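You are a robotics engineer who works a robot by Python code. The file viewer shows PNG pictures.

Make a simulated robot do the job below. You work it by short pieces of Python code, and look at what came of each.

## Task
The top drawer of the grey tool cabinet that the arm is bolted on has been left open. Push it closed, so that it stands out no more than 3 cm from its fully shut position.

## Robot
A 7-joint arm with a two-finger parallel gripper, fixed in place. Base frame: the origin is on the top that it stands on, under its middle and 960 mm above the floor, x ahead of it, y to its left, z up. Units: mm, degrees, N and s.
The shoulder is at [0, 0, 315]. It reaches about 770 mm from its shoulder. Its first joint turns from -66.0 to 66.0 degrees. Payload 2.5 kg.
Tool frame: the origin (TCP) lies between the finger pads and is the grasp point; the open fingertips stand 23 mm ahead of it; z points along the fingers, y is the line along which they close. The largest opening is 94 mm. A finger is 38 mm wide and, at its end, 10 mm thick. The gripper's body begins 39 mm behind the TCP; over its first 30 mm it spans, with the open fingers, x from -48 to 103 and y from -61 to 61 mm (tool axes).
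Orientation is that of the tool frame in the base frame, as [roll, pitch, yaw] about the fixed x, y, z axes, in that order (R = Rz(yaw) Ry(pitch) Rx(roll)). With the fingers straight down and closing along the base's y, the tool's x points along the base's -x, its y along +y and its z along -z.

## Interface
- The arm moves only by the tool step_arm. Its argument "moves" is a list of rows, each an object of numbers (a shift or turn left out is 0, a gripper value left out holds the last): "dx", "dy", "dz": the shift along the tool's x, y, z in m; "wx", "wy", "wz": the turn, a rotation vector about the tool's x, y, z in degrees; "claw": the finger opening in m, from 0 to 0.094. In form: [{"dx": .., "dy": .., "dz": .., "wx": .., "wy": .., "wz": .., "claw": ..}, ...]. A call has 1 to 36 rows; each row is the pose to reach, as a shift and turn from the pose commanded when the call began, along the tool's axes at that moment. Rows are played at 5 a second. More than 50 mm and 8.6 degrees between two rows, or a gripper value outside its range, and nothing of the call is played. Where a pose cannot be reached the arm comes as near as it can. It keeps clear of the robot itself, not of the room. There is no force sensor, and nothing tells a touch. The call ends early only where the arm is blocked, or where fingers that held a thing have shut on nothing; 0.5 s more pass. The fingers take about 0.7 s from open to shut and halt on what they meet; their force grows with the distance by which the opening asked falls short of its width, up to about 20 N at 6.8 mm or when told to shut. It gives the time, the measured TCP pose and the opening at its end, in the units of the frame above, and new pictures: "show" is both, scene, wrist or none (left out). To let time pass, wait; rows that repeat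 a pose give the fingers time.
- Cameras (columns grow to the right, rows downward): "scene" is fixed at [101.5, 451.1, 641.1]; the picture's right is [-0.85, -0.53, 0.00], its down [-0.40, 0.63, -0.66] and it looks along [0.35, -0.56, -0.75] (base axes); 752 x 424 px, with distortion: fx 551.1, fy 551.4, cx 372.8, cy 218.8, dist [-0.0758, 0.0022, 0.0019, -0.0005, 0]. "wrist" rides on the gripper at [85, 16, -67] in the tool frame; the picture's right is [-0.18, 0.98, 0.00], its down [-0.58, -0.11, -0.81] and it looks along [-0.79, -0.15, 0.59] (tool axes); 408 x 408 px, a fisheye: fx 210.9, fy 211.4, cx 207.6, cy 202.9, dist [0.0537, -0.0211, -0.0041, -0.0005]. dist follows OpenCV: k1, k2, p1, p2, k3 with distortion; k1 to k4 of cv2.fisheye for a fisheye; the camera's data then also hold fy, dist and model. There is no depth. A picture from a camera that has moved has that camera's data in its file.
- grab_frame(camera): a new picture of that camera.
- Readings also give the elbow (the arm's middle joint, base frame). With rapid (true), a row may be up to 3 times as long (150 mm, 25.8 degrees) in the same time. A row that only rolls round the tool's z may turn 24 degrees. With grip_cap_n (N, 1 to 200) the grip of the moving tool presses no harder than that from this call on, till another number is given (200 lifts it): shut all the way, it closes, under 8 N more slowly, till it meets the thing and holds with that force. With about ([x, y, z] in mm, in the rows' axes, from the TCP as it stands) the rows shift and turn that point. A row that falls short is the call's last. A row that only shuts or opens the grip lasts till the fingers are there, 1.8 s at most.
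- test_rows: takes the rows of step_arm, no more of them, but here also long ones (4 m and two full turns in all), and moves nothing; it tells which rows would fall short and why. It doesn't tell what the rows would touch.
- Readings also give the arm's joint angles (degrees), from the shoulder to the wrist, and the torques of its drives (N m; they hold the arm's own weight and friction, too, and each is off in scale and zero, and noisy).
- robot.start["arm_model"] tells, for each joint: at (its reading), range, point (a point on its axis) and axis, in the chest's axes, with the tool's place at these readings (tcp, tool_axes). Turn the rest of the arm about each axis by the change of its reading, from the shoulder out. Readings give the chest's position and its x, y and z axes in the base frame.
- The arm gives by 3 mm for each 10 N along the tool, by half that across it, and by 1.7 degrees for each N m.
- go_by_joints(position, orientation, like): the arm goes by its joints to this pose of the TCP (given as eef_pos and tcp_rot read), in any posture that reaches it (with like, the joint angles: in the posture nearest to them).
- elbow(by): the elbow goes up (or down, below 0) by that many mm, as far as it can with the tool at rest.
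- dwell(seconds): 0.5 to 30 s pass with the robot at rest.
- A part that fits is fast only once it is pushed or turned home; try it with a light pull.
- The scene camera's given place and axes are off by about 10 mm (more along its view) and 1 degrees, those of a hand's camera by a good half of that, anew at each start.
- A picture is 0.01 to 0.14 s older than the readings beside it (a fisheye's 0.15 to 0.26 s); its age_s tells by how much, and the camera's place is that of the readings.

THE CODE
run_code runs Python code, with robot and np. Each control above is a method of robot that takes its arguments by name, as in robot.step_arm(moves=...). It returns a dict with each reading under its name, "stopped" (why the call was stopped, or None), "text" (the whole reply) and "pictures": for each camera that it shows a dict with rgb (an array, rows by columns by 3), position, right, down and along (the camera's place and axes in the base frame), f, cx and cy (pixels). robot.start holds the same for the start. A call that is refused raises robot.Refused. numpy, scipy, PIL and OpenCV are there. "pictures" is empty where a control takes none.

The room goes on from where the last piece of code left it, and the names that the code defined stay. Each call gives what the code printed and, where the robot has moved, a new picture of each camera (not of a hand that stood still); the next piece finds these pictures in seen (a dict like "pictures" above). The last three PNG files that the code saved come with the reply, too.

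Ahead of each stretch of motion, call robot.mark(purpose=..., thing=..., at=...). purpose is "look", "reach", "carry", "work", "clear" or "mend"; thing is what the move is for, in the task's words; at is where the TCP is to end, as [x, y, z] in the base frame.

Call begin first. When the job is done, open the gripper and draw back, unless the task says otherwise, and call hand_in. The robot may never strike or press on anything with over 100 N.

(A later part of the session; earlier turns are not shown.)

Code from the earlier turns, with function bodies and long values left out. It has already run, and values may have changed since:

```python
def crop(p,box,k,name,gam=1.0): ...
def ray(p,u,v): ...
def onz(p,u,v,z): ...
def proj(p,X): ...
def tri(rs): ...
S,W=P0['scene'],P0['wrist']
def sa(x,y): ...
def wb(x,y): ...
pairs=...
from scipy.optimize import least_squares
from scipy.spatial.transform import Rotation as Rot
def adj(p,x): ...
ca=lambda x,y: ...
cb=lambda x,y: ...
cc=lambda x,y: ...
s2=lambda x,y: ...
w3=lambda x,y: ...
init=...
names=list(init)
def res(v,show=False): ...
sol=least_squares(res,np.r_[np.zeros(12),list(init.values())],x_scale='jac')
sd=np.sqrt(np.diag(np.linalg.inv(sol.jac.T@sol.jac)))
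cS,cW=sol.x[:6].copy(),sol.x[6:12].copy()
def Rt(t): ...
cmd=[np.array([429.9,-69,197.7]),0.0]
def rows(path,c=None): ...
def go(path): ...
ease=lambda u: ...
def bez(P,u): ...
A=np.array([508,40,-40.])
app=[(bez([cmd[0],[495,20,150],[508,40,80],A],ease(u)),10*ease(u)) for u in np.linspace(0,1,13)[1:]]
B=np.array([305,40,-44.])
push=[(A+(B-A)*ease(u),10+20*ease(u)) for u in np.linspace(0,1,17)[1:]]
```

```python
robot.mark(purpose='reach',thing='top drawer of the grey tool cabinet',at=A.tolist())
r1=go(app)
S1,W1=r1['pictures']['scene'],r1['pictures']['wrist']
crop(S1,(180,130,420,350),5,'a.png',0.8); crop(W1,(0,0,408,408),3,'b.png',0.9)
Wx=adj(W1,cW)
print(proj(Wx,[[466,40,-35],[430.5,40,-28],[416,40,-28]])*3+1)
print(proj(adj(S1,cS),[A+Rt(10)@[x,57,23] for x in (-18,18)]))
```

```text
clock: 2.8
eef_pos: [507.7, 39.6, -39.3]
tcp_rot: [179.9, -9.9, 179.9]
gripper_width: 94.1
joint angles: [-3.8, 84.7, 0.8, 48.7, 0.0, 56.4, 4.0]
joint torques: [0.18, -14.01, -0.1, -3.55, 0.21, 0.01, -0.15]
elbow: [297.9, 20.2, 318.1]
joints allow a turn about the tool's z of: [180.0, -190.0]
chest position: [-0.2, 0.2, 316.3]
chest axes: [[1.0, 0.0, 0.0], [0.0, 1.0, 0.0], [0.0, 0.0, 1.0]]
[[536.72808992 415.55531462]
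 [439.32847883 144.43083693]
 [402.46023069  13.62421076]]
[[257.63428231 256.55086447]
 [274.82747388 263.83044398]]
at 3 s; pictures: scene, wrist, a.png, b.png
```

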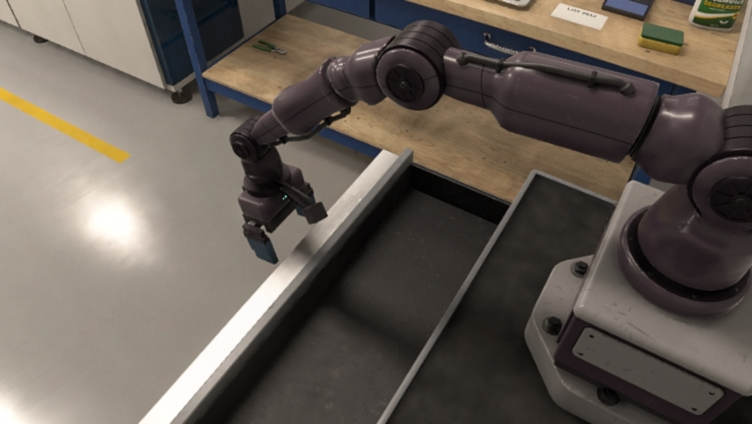

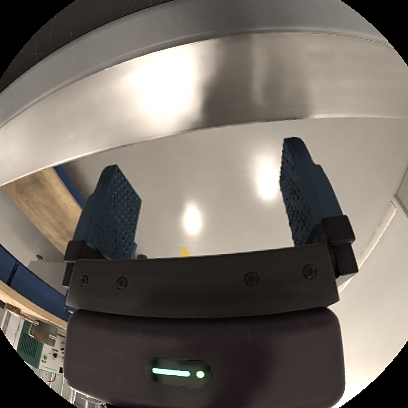

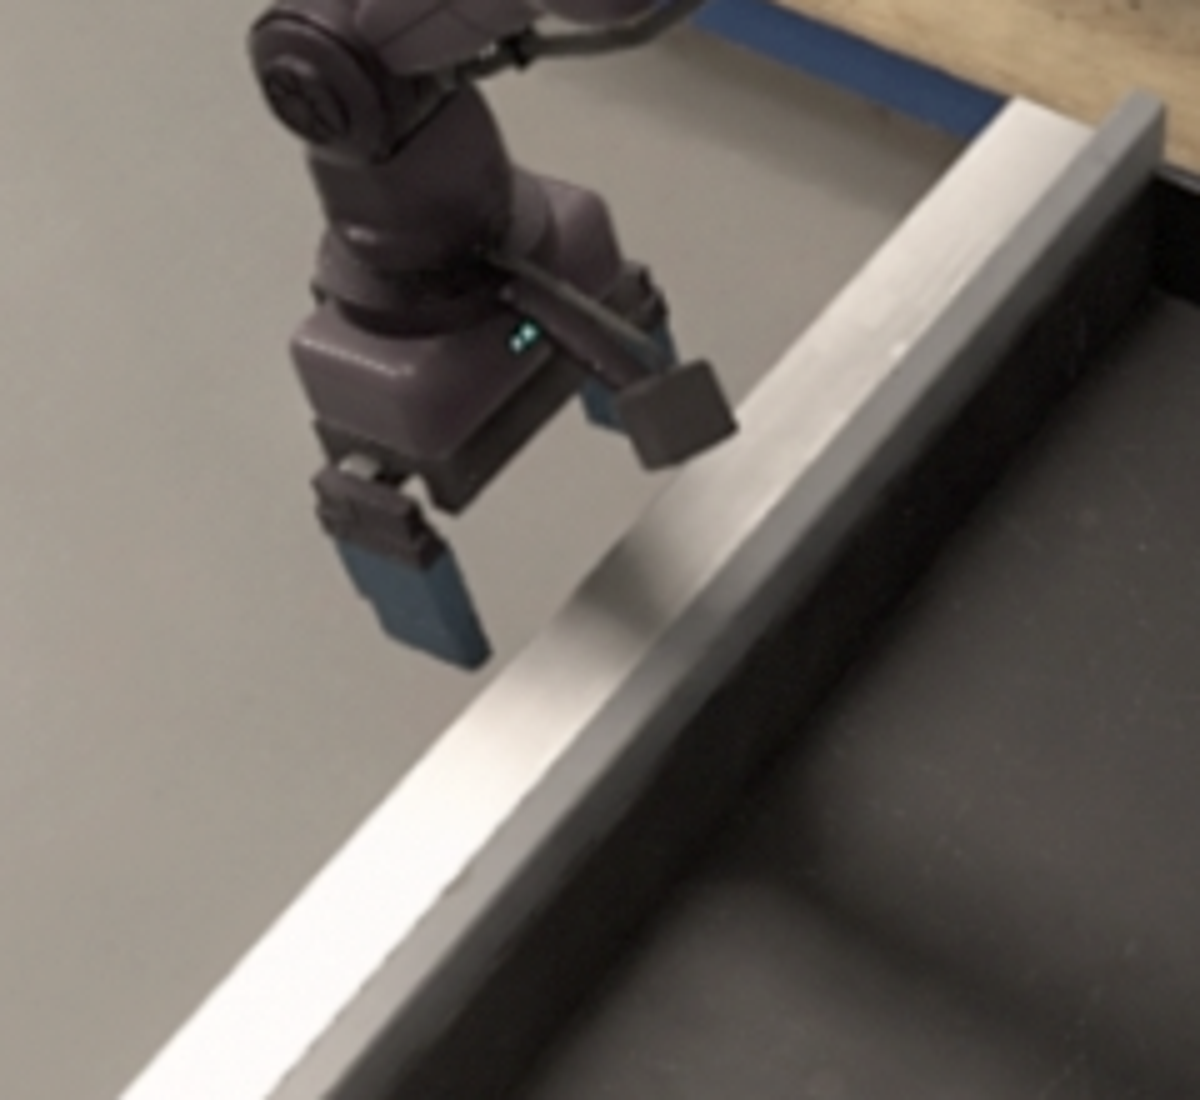

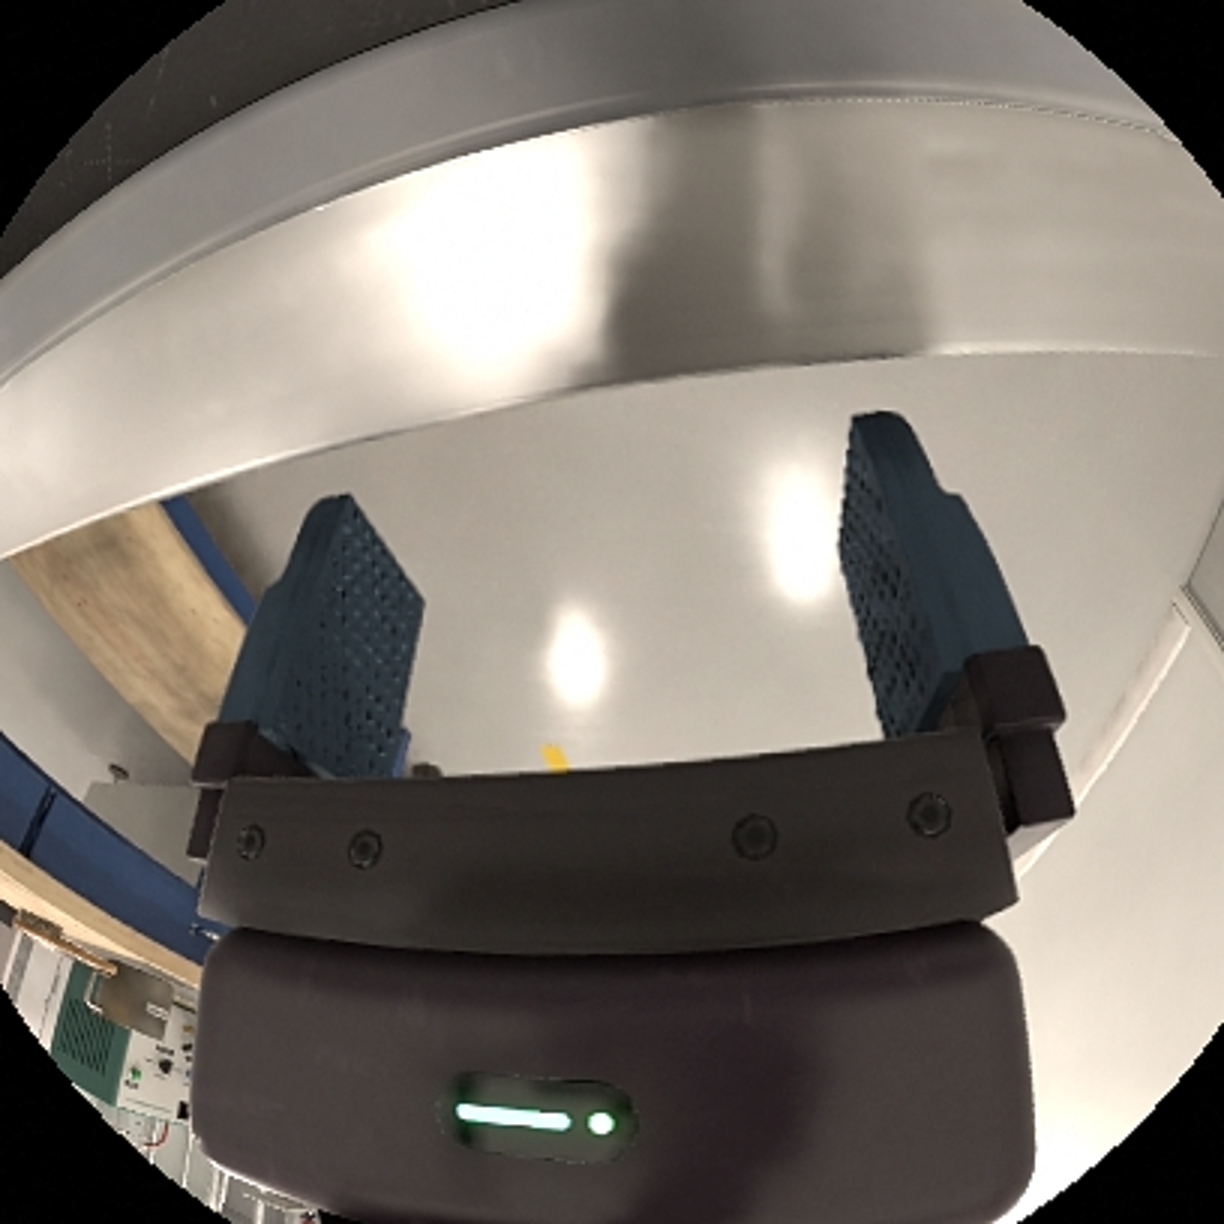

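```python
def tri2(obs):
    A_=[];b=[]
    for c,uv in obs:
        o,d=ray(c,*uv); n=np.array([d[2],-d[0]]); n/=np.linalg.norm(n); A_.append(n); b.append(n@o[[0,2]])
    x=np.linalg.lstsq(np.array(A_),np.array(b),rcond=None)[0]; return x.round(1),(np.array(A_)@x-b).round(1)
Sx,W0x=adj(S,cS),adj(W,cW)
print(tri2([(Sx,s2(277,847)),(Sx,sa(282,228)),(W0x,w3(800,236)),(W0x,wb(497,778)),(Wx,w3(540,402)),(Wx,w3(900,356)),(Wx,w3(170,497))]))
print(tri2([(Sx,s2(340,847)),(Sx,sa(570,205)),(W0x,w3(800,172)),(W0x,wb(237,615)),(Wx,w3(500,143)),(Wx,w3(850,100))]))
print(Wx['position'])
for t in (10,20,30): print(t,[(Rt(t)@v).round() for v in ([19,0,23],[19,0,0],[103,0,-39],[35,0,-39])])
```

```text
(array([463. , -29.9]), array([-0.4,  0.9,  0.3,  2. , -1.1, -1.1, -0.8]))
(array([432.6, -33.7]), array([-0.6, -0.1, -0.1,  1.3, -0.5,  0.1]))
[431.12882348  59.5991471   38.81614258]
10 [array([-23.,   0., -19.]), array([-19.,   0.,   3.]), array([-95.,   0.,  56.]), array([-28.,   0.,  44.])]
20 [array([-26.,   0., -15.]), array([-18.,   0.,   6.]), array([-83.,   0.,  72.]), array([-20.,   0.,  49.])]
30 [array([-28.,   0., -10.]), array([-16.,   0.,   9.]), array([-70.,   0.,  85.]), array([-11.,   0.,  51.])]
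at 3 s; pictures: none, as the robot has not moved
```

```python
robot.mark(purpose='work',thing='top drawer of the grey tool cabinet',at=B.tolist())
r2=go(push)
S2,W2=r2['pictures']['scene'],r2['pictures']['wrist']
crop(S2,(300,140,600,424),4,'a.png',0.7); crop(W2,(0,0,408,408),3,'b.png',0.7)
```

```text
clock: 6.3
eef_pos: [304.7, 39.7, -43.8]
tcp_rot: [-180.0, -29.6, 179.9]
gripper_width: 94.0
joint angles: [-4.2, 70.5, 2.1, 95.3, 1.0, 43.7, 4.5]
joint torques: [-0.57, -10.16, 1.11, 0.78, 0.31, 0.92, -0.15]
elbow: [293.1, 22.7, 386.0]
joints allow a turn about the tool's z of: [210.0, -220.0]
chest position: [-0.2, 0.2, 316.3]
chest axes: [[1.0, 0.0, 0.0], [0.0, 1.0, 0.0], [0.0, 0.0, 1.0]]
at 6 s; pictures: scene, wrist, a.png, b.png
```

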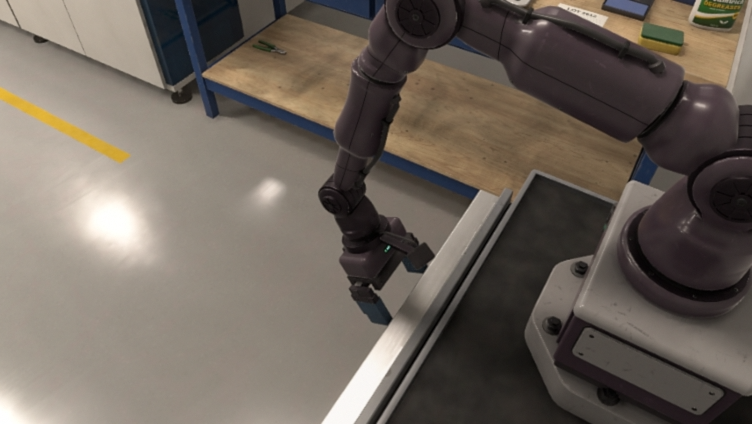

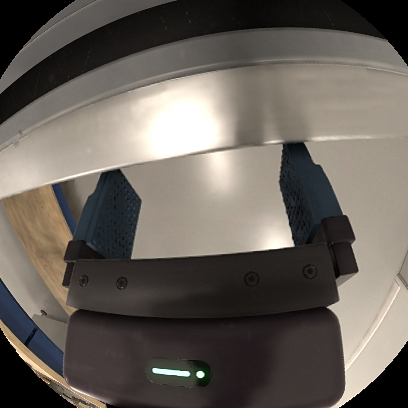

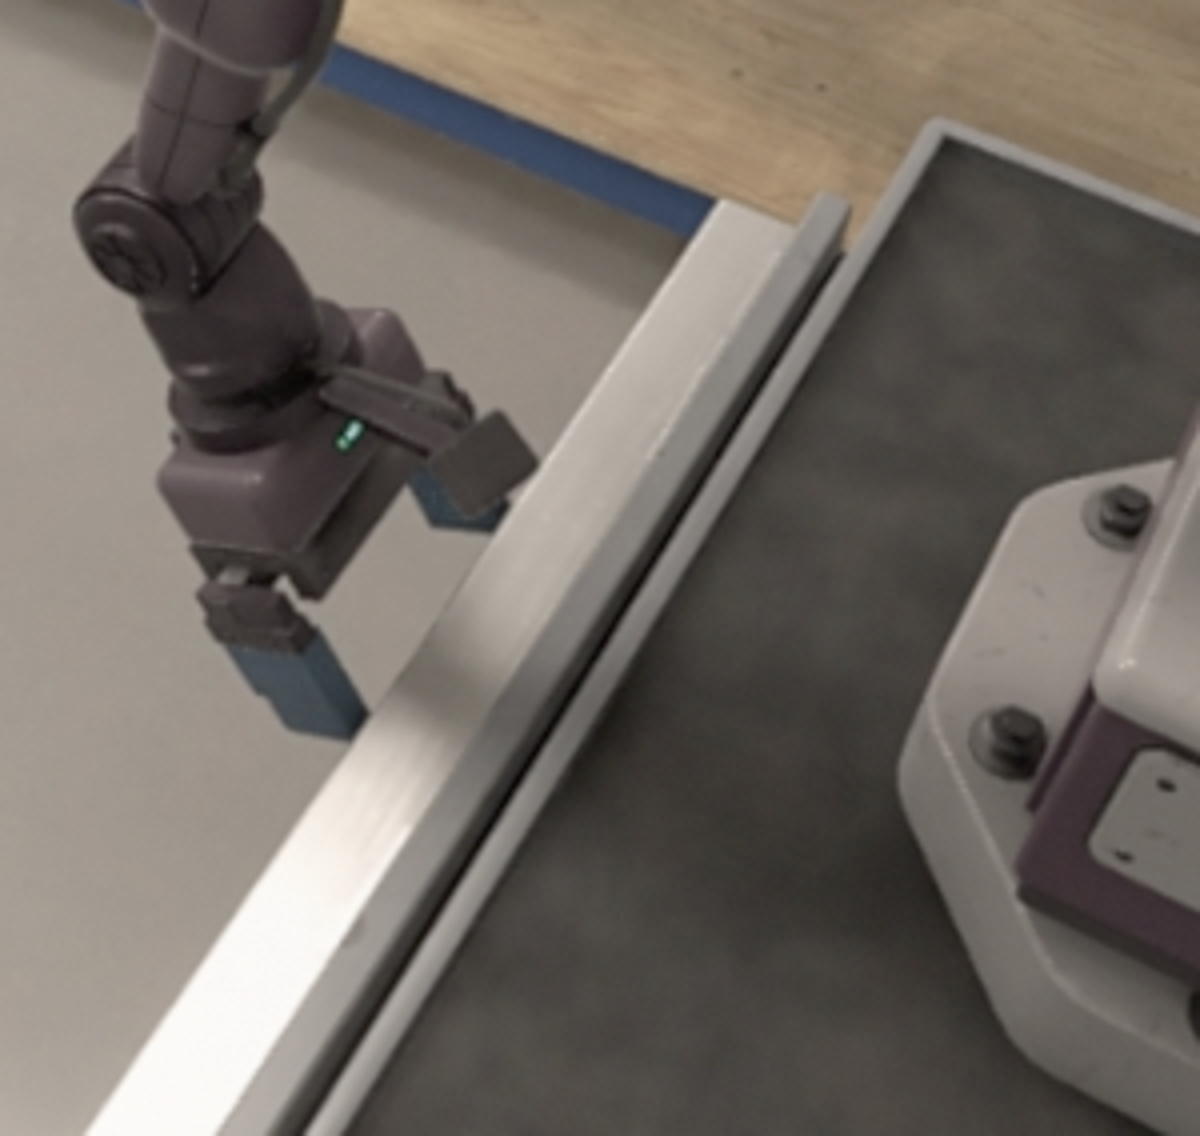

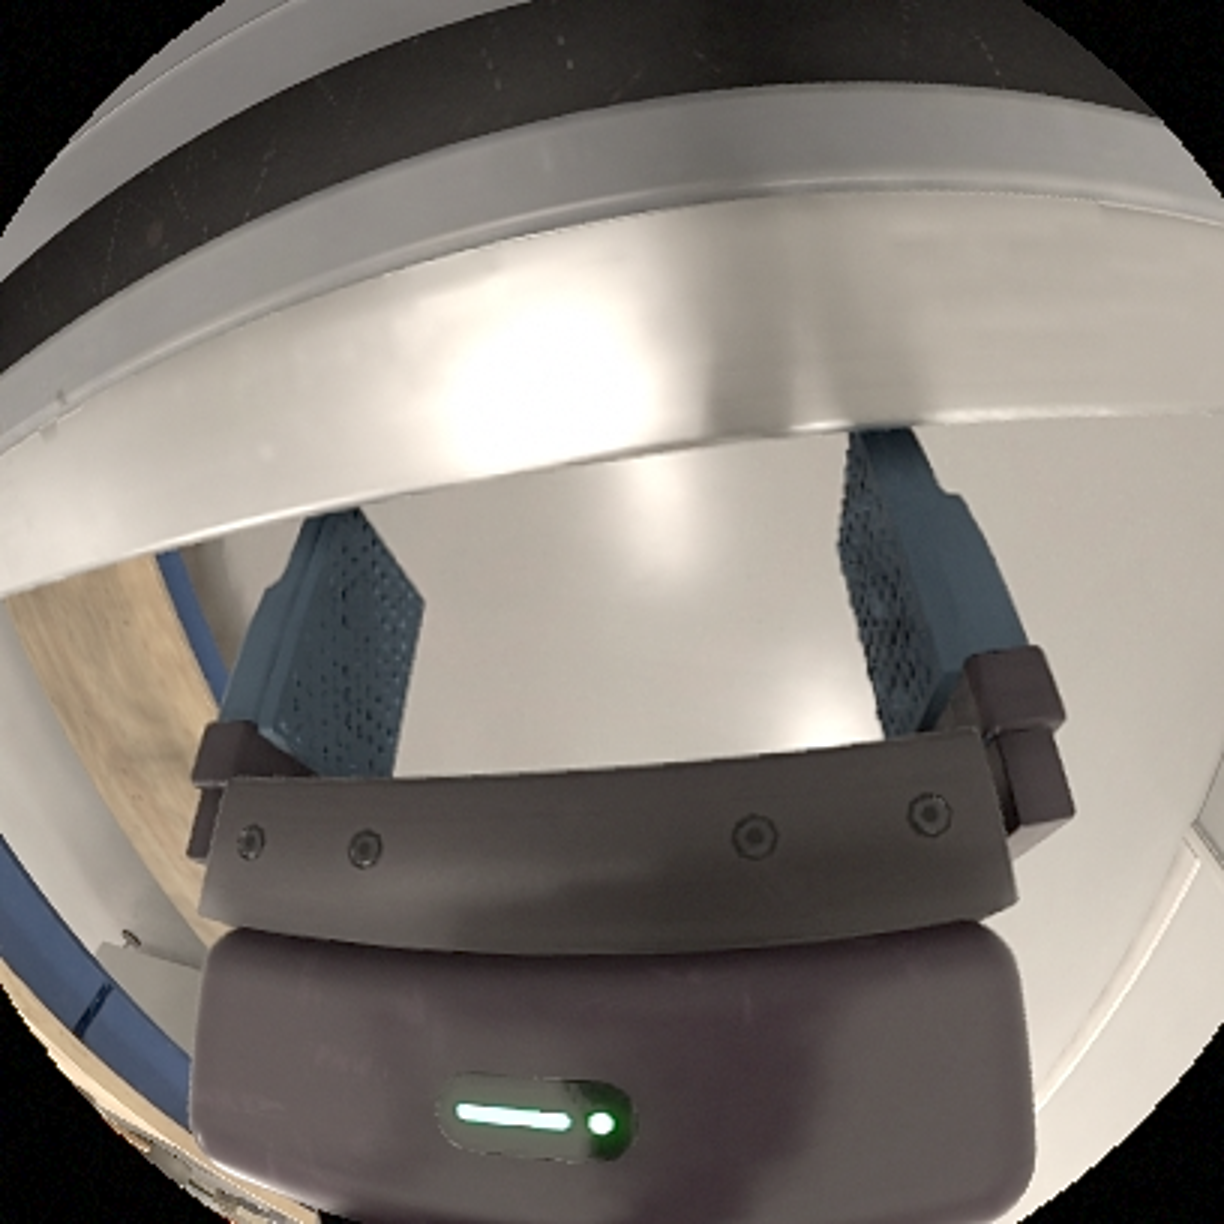

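```python
W2x=adj(W2,cW); print(W2x['position'])
for n,uvs in {'handle':[(600,461),(1000,418),(200,540)],'panel outer':[(500,238),(850,190)],'panel inner':[(500,128),(850,82),(150,272)],'rail lower':[(300,83),(520,3),(100,204)],'line':[(180,57),(250,17)]}.items():
    for z in ((-32,-28) if n!='line' else (0,-5,-10)):
        print(n,z,[onz(W2x,*w3(*uv),z).round(1) for uv in uvs])
c4=lambda x,y:(300+x/4-.5,140+y/4-.5)
for n,uv in {'handle':(720,198),'handle near':(85,1135),'panel outer':(822,190),'panel inner':(850,203)}.items(): print(n,onz(Sx,*c4(*uv),-31).round(1))
crop(W2,(0,0,200,140),6,'a.png',0.8)
```

```text
[260.27642611  58.89471865  56.15846676]
handle -32 [array([276.4,  45.3, -32. ]), array([276.4, 104.1, -32. ]), array([276.3, -29.2, -32. ])]
handle -28 [array([275.7,  45.9, -28. ]), array([275.7, 102.1, -28. ]), array([275.6, -25.2, -28. ])]
panel outer -32 [array([243.1,  37.3, -32. ]), array([243.5,  84.5, -32. ])]
panel outer -28 [array([243.9,  38.2, -28. ]), array([244.2,  83.3, -28. ])]
panel inner -32 [array([227.5,  40. , -32. ]), array([227.7,  87.2, -32. ]), array([227.9, -24.4, -32. ])]
panel inner -28 [array([229. ,  40.8, -28. ]), array([229.2,  85.9, -28. ]), array([229.3, -20.6, -28. ])]
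rail lower -32 [array([208.7,  11.1, -32. ]), array([208.2,  45.7, -32. ]), array([209.5, -35. , -32. ])]
rail lower -28 [array([211. ,  13.2, -28. ]), array([210.6,  46.3, -28. ]), array([211.9, -30.7, -28. ])]
line 0 [array([215.6,  13.5,  -0. ]), array([215.8,  23.2,   0. ])]
line -5 [array([211.7,   9.5,  -5. ]), array([211.9,  20. ,  -5. ])]
line -10 [array([207.7,   5.5, -10. ]), array([207.9,  16.9, -10. ])]
handle [ 277.5 -187.1  -31. ]
handle near [275.6 269.4 -31. ]
panel outer [ 243.2 -213.9  -31. ]
panel inner [ 230.3 -213.1  -31. ]
at 6 s; pictures: a.png
```

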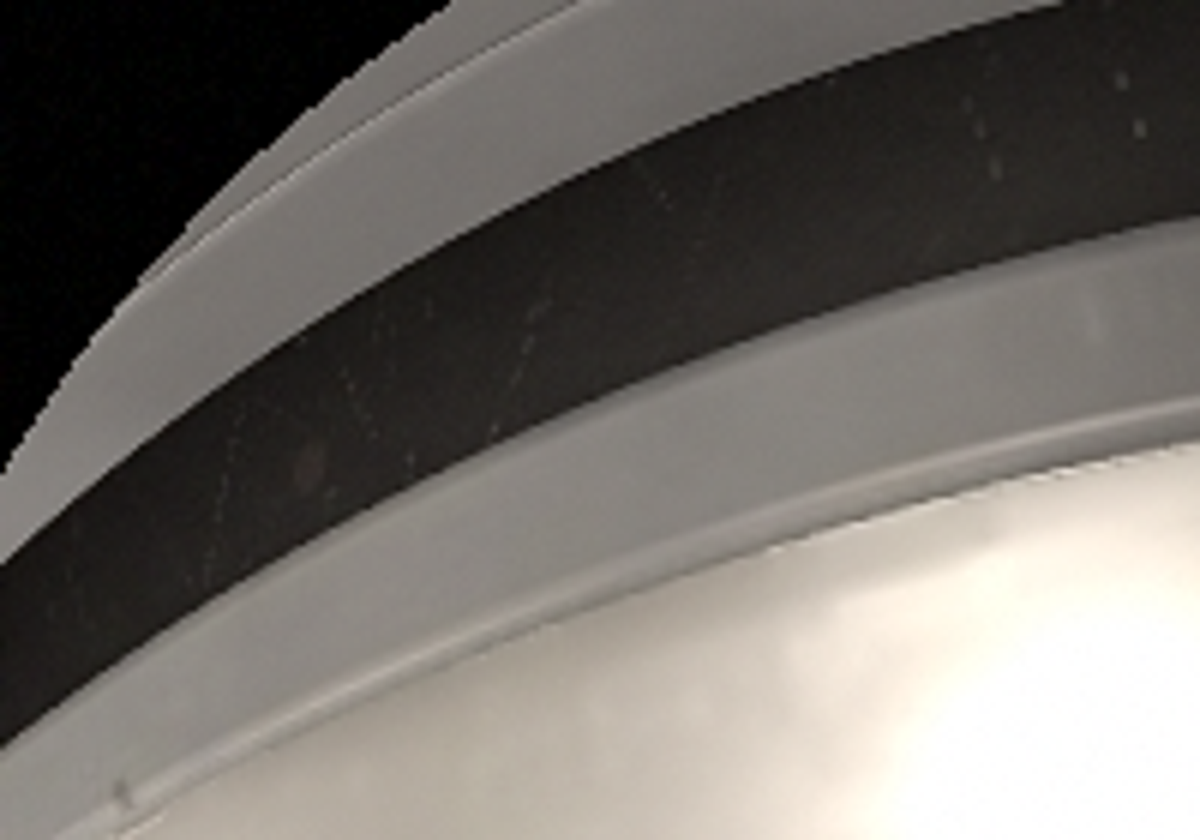

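```python
C=np.array([285,40,-44.])
robot.mark(purpose='work',thing='top drawer of the grey tool cabinet',at=C.tolist())
r3=go([(B+(C-B)*u,30) for u in (.25,.55,.82,1)])
S3,W3=r3['pictures']['scene'],r3['pictures']['wrist']
crop(S3,(300,140,600,424),4,'a.png',0.7); crop(W3,(0,0,408,408),3,'b.png',0.7)
```

```text
clock: 7.4
eef_pos: [284.3, 39.3, -42.6]
tcp_rot: [-180.0, -29.9, -180.0]
gripper_width: 94.1
joint angles: [-4.3, 69.4, 2.2, 100.2, 1.1, 40.0, 4.6]
joint torques: [-0.16, -10.66, 0.59, -0.54, 0.22, 0.5, -0.12]
elbow: [290.9, 22.8, 396.9]
joints allow a turn about the tool's z of: [210.0, -220.0]
chest position: [-0.2, 0.2, 316.3]
chest axes: [[1.0, 0.0, 0.0], [0.0, 1.0, 0.0], [0.0, 0.0, 1.0]]
at 7 s; pictures: scene, wrist, a.png, b.png
```

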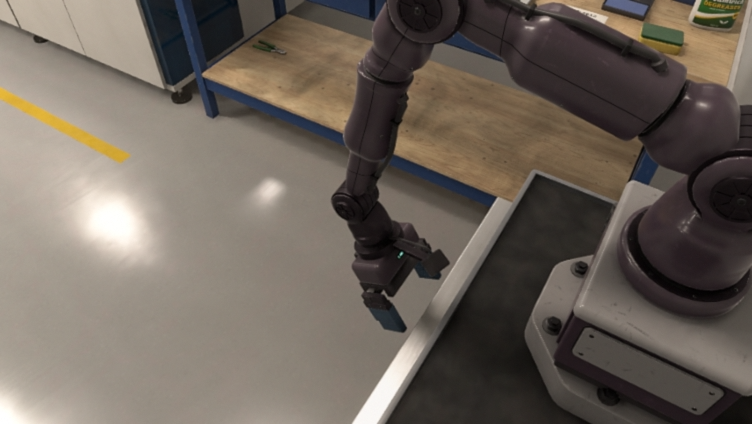

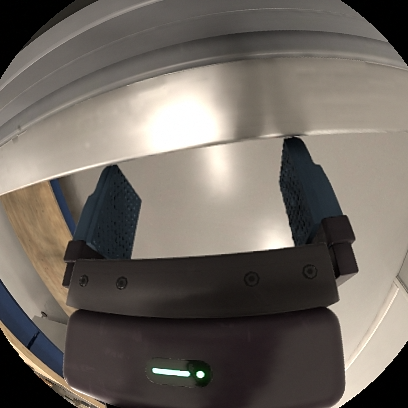

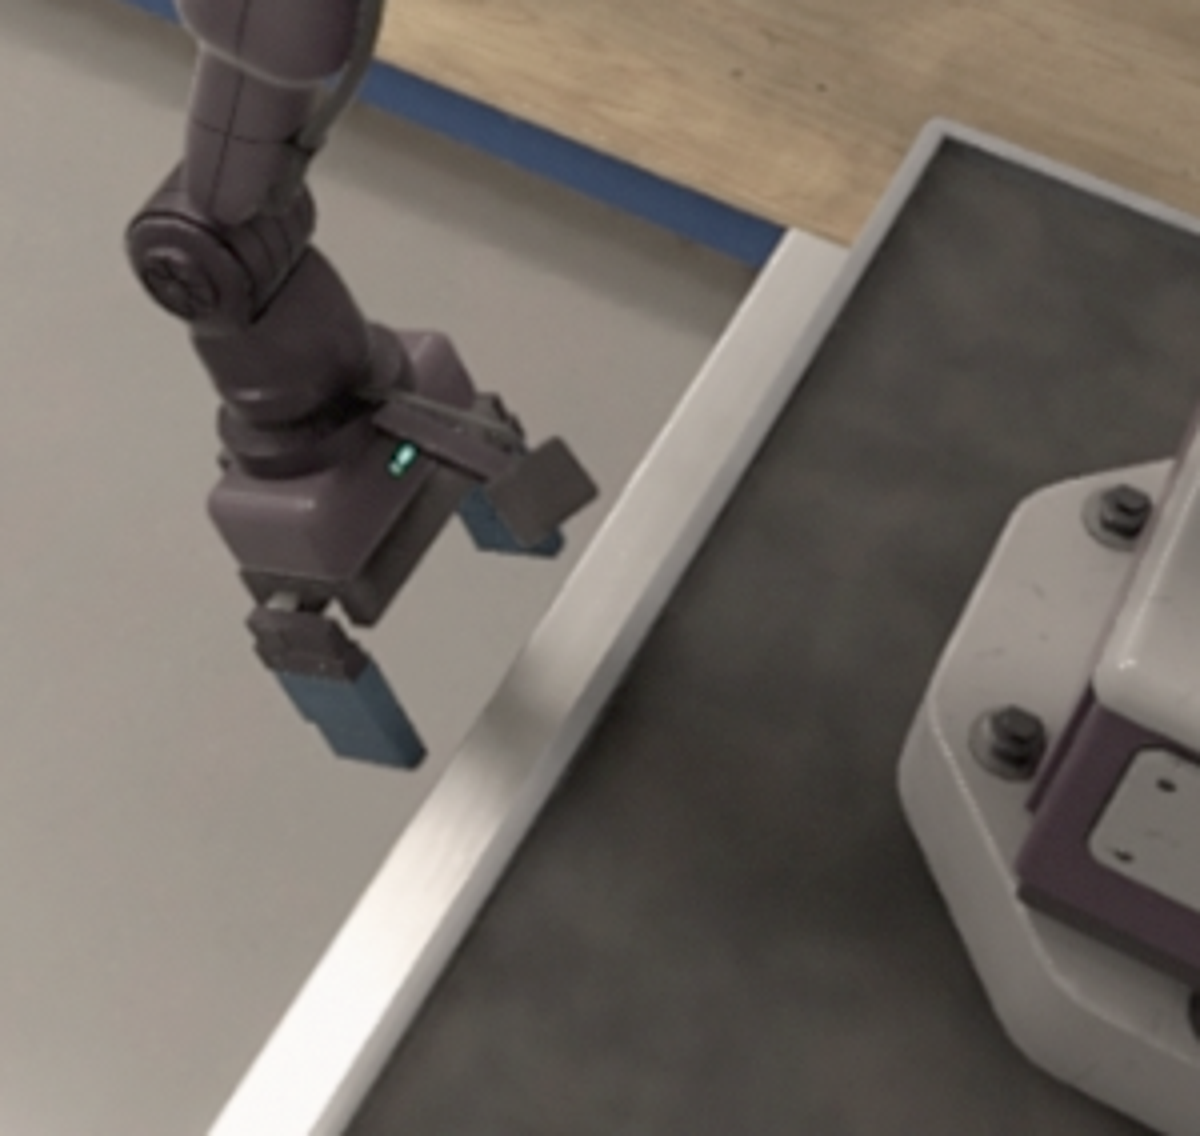

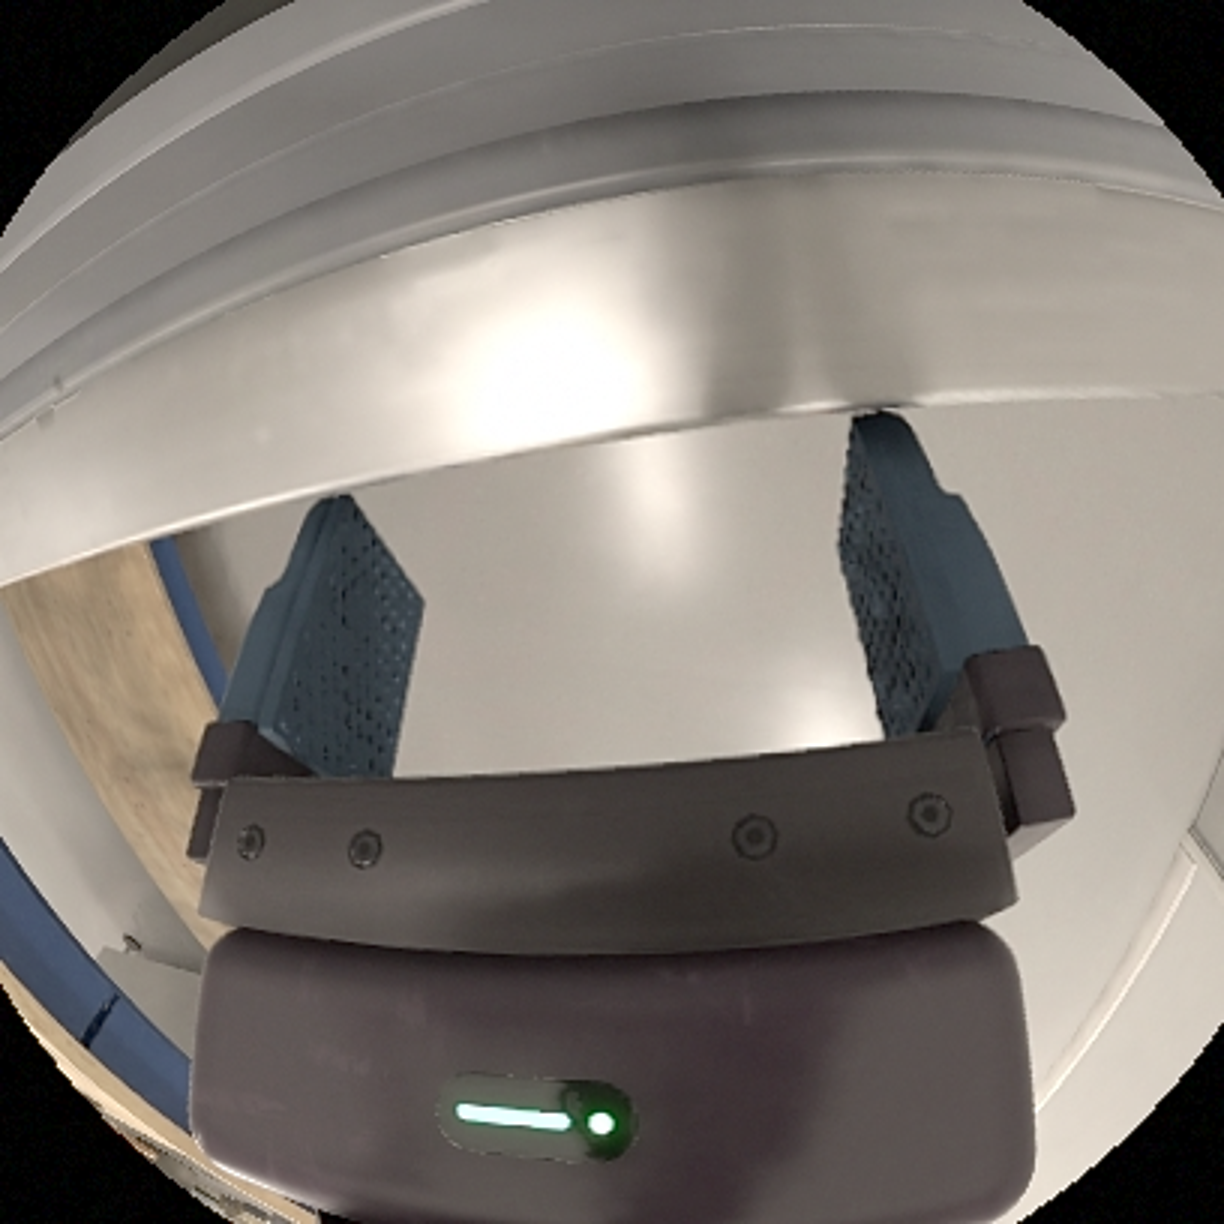

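```python
S4=robot.grab_frame(camera='scene')['pictures']['scene']; W4=robot.grab_frame(camera='wrist')['pictures']['wrist']
crop(S4,(300,140,600,424),4,'a.png',0.7); crop(W4,(0,0,408,408),3,'b.png',0.7)
for n,uv in {'handle':(790,226),'handle near':(207,1135)}.items(): print(n,onz(Sx,*c4(*uv),-31).round(1))
W4x=adj(W4,cW)
print(proj(W4x,[[x,40,-31] for x in (235,240,245,250,255)])*3+1)
D=np.array([370,40,110.])
ret=[(bez([C,[345,40,-44],[365,40,20],D],ease(u)),30-15*ease(u)) for u in np.linspace(0,1,10)[1:]]
print(robot.test_rows(moves=rows(ret))['text'])
```

```text
handle [ 246.4 -187.7  -31. ]
handle near [244.6 250.  -31. ]
[[528.73562331 323.15455305]
 [535.59269507 359.05879501]
 [542.48462055 394.73246904]
 [549.36690061 429.96816327]
 [556.19769769 464.57780431]]
every row is in reach
at 7 s; pictures: scene, wrist, a.png, b.png
```

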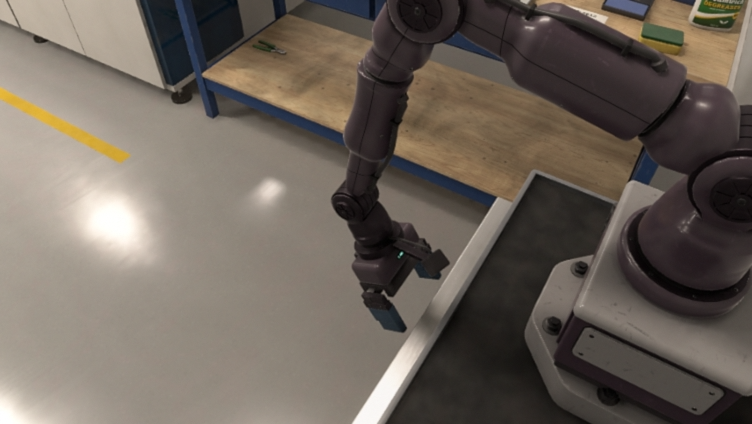

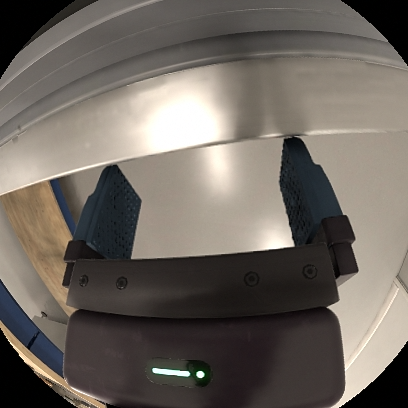

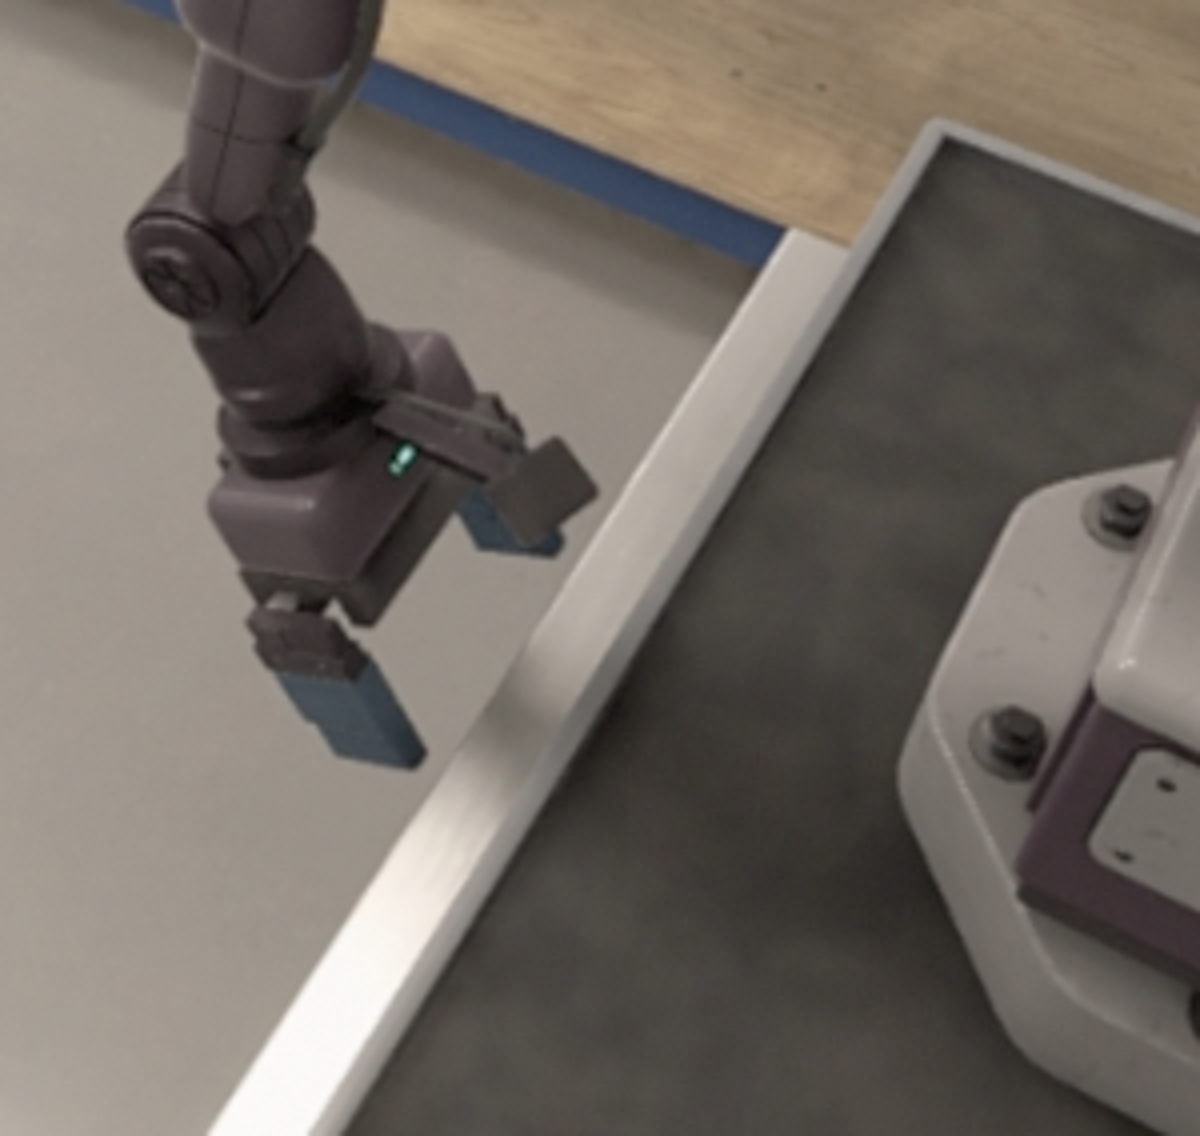

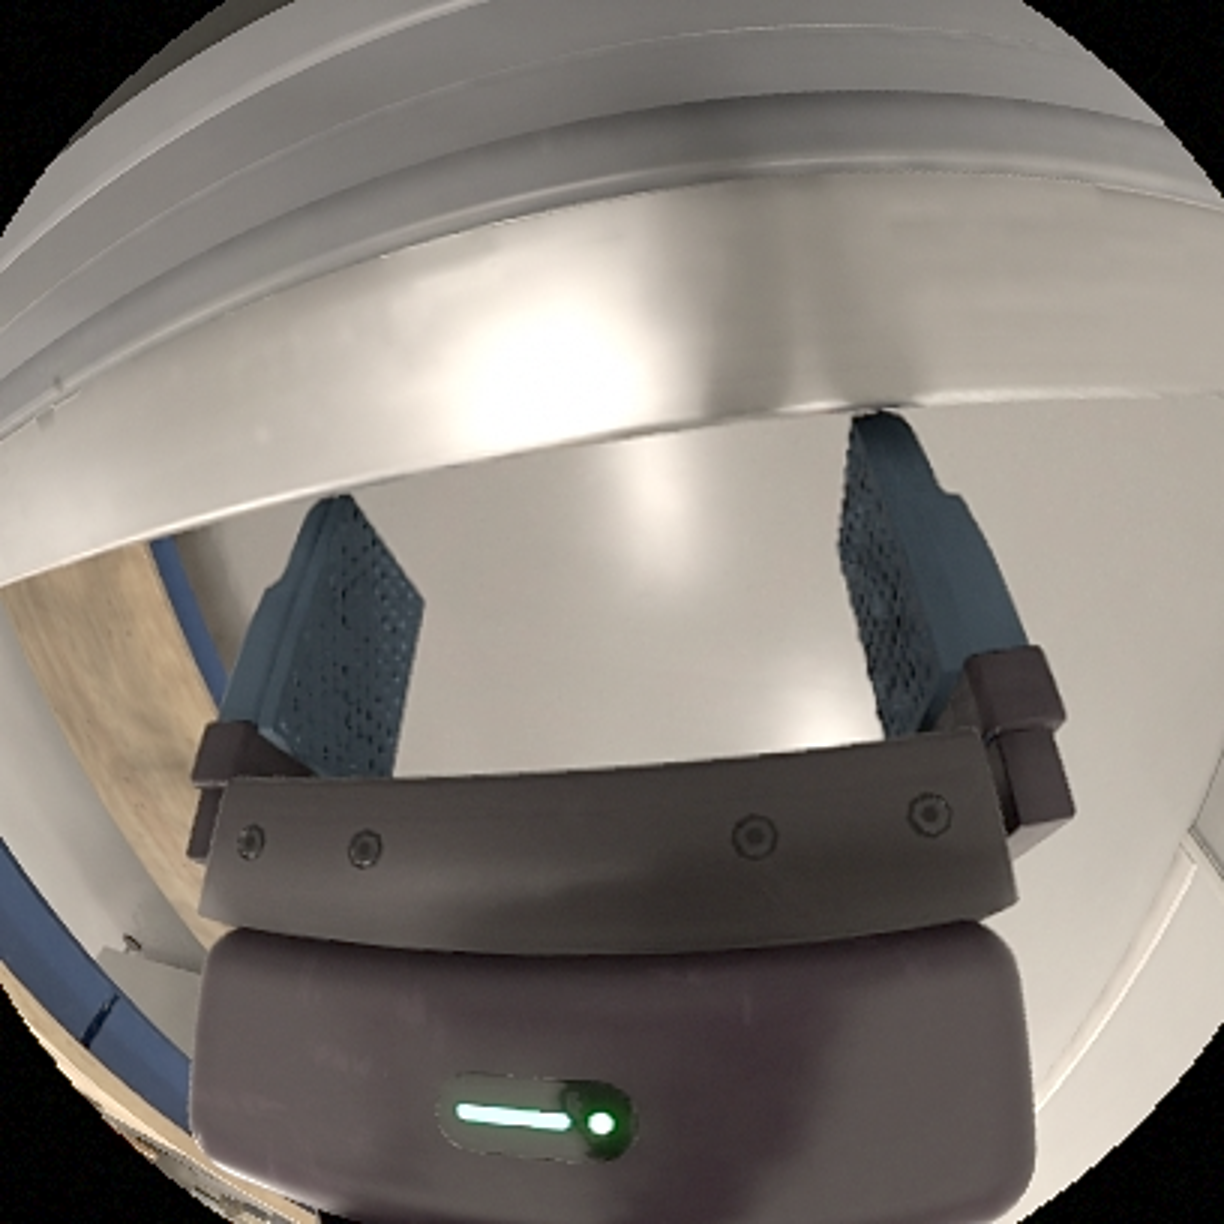

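```python
D=np.array([355,40,85.])
ret=[(bez([C,[335,40,-44],[352,40,10],D],ease(u)),30) for u in np.linspace(0,1,9)[1:]]
robot.mark(purpose='clear',thing='top drawer of the grey tool cabinet',at=D.tolist())
r5=go(ret)
S5,W5=r5['pictures']['scene'],r5['pictures']['wrist']
crop(S5,(300,140,600,424),4,'a.png',0.7); crop(W5,(0,0,408,200),3,'b.png',0.8)
print(proj(adj(W5,cW),[[245,40,-31],[253,40,-31],[213,40,-31],[245,-188,-31]])*3+1)
```

```text
clock: 9.4
eef_pos: [354.1, 39.9, 87.0]
tcp_rot: [180.0, -29.7, 179.9]
gripper_width: 94.1
joint angles: [-3.6, 53.0, 2.1, 94.6, 1.1, 62.0, 4.6]
joint torques: [-0.13, -10.52, 0.26, -2.12, 0.25, 0.49, -0.1]
elbow: [257.8, 17.6, 477.2]
joints allow a turn about the tool's z of: [210.0, -220.0]
chest position: [-0.2, 0.2, 316.3]
chest axes: [[1.0, 0.0, 0.0], [0.0, 1.0, 0.0], [0.0, 0.0, 1.0]]
[[589.22435138 154.92052043]
 [593.28129067 177.27473722]
 [573.42854494  70.13161676]
 [ 98.16255094 339.64361866]]
at 9 s; pictures: scene, wrist, a.png, b.png
```

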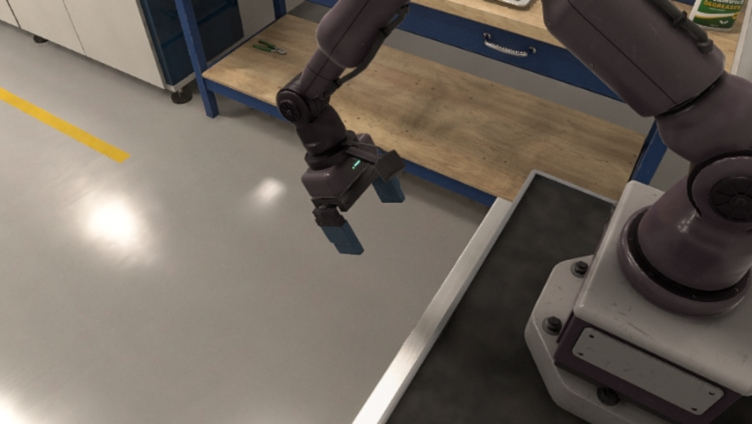

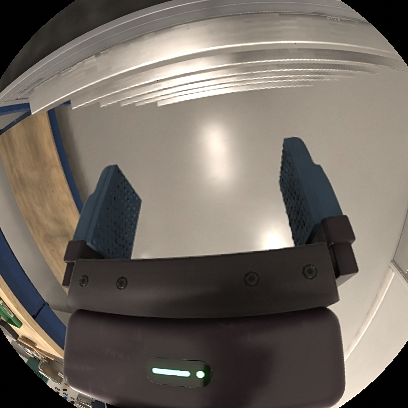

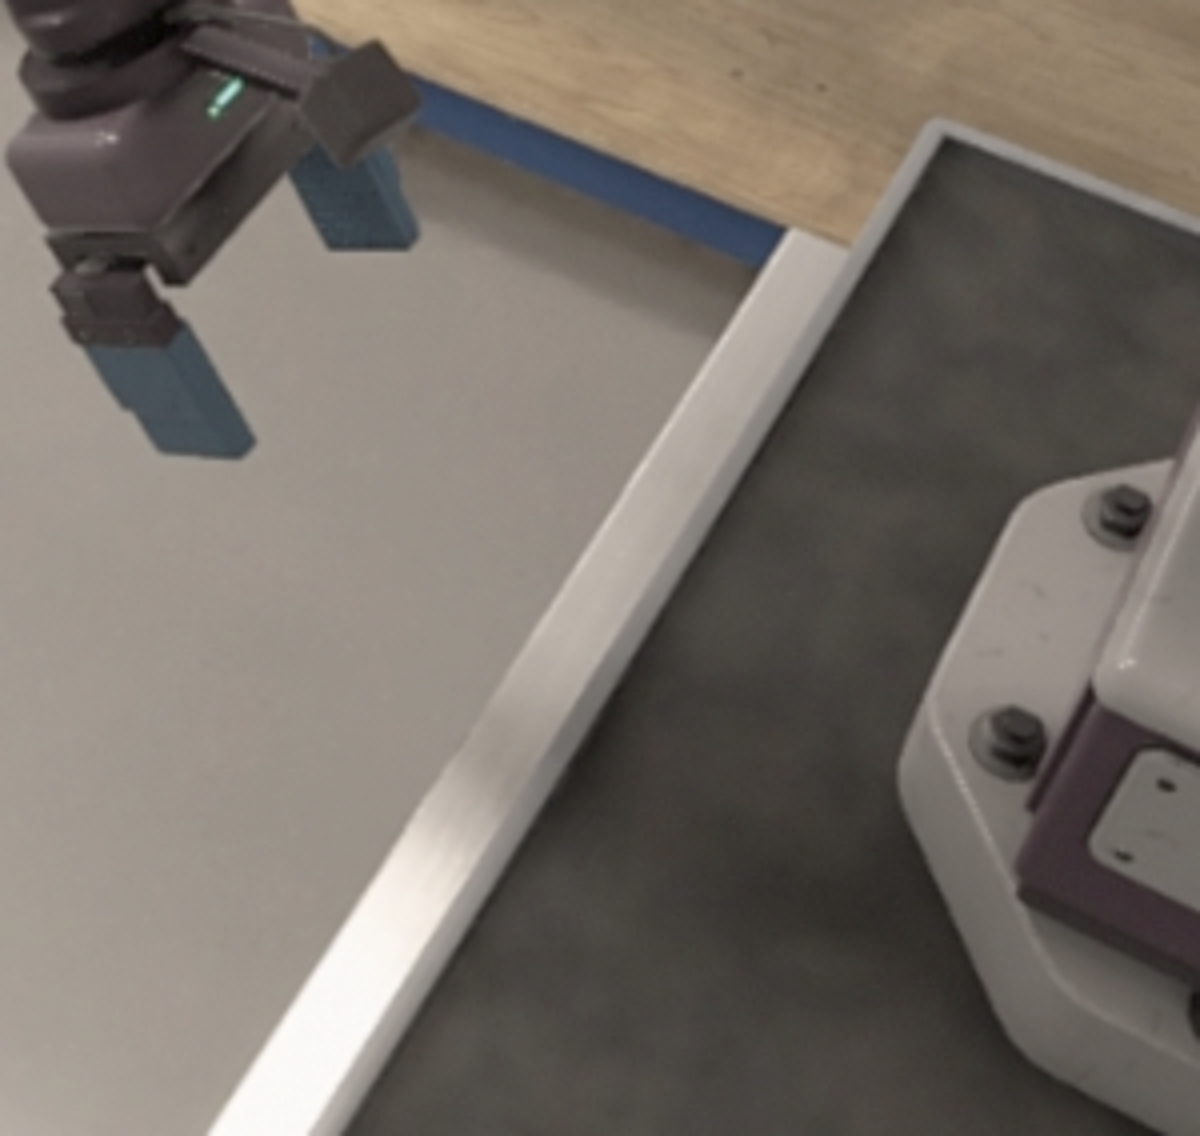

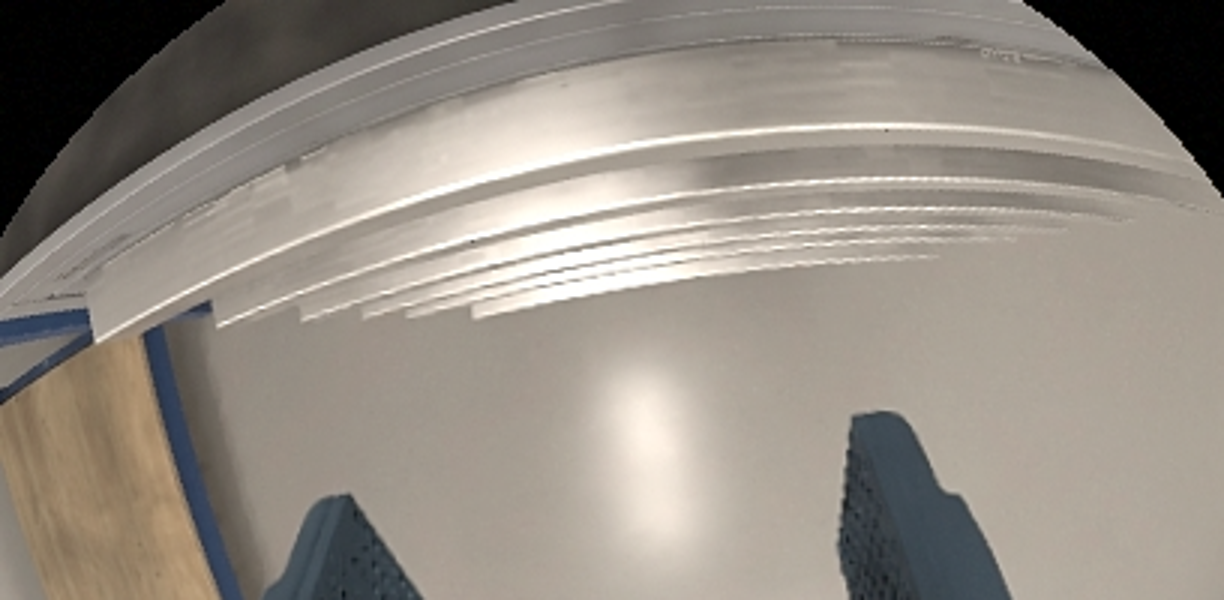

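```python
W5x=adj(W5,cW)
for uv in [(96,343),(217,328),(302,321),(363,318),(408,317),(473,319)]:
    o,d=ray(W5x,*w3(*uv)); print((o+d*(-188-o[1])/d[1]).round(1))
```

```text
[ 246.2 -188.   -28.9]
[ 246.4 -188.  -121.1]
[ 245.7 -188.  -213.8]
[ 245.  -188.  -306.9]
[ 244.4 -188.  -400.1]
[ 245.6 -188.  -600.3]
at 9 s; pictures: none, as the robot has not moved
```

Request:
hand_in()

```text
Handed in.
```

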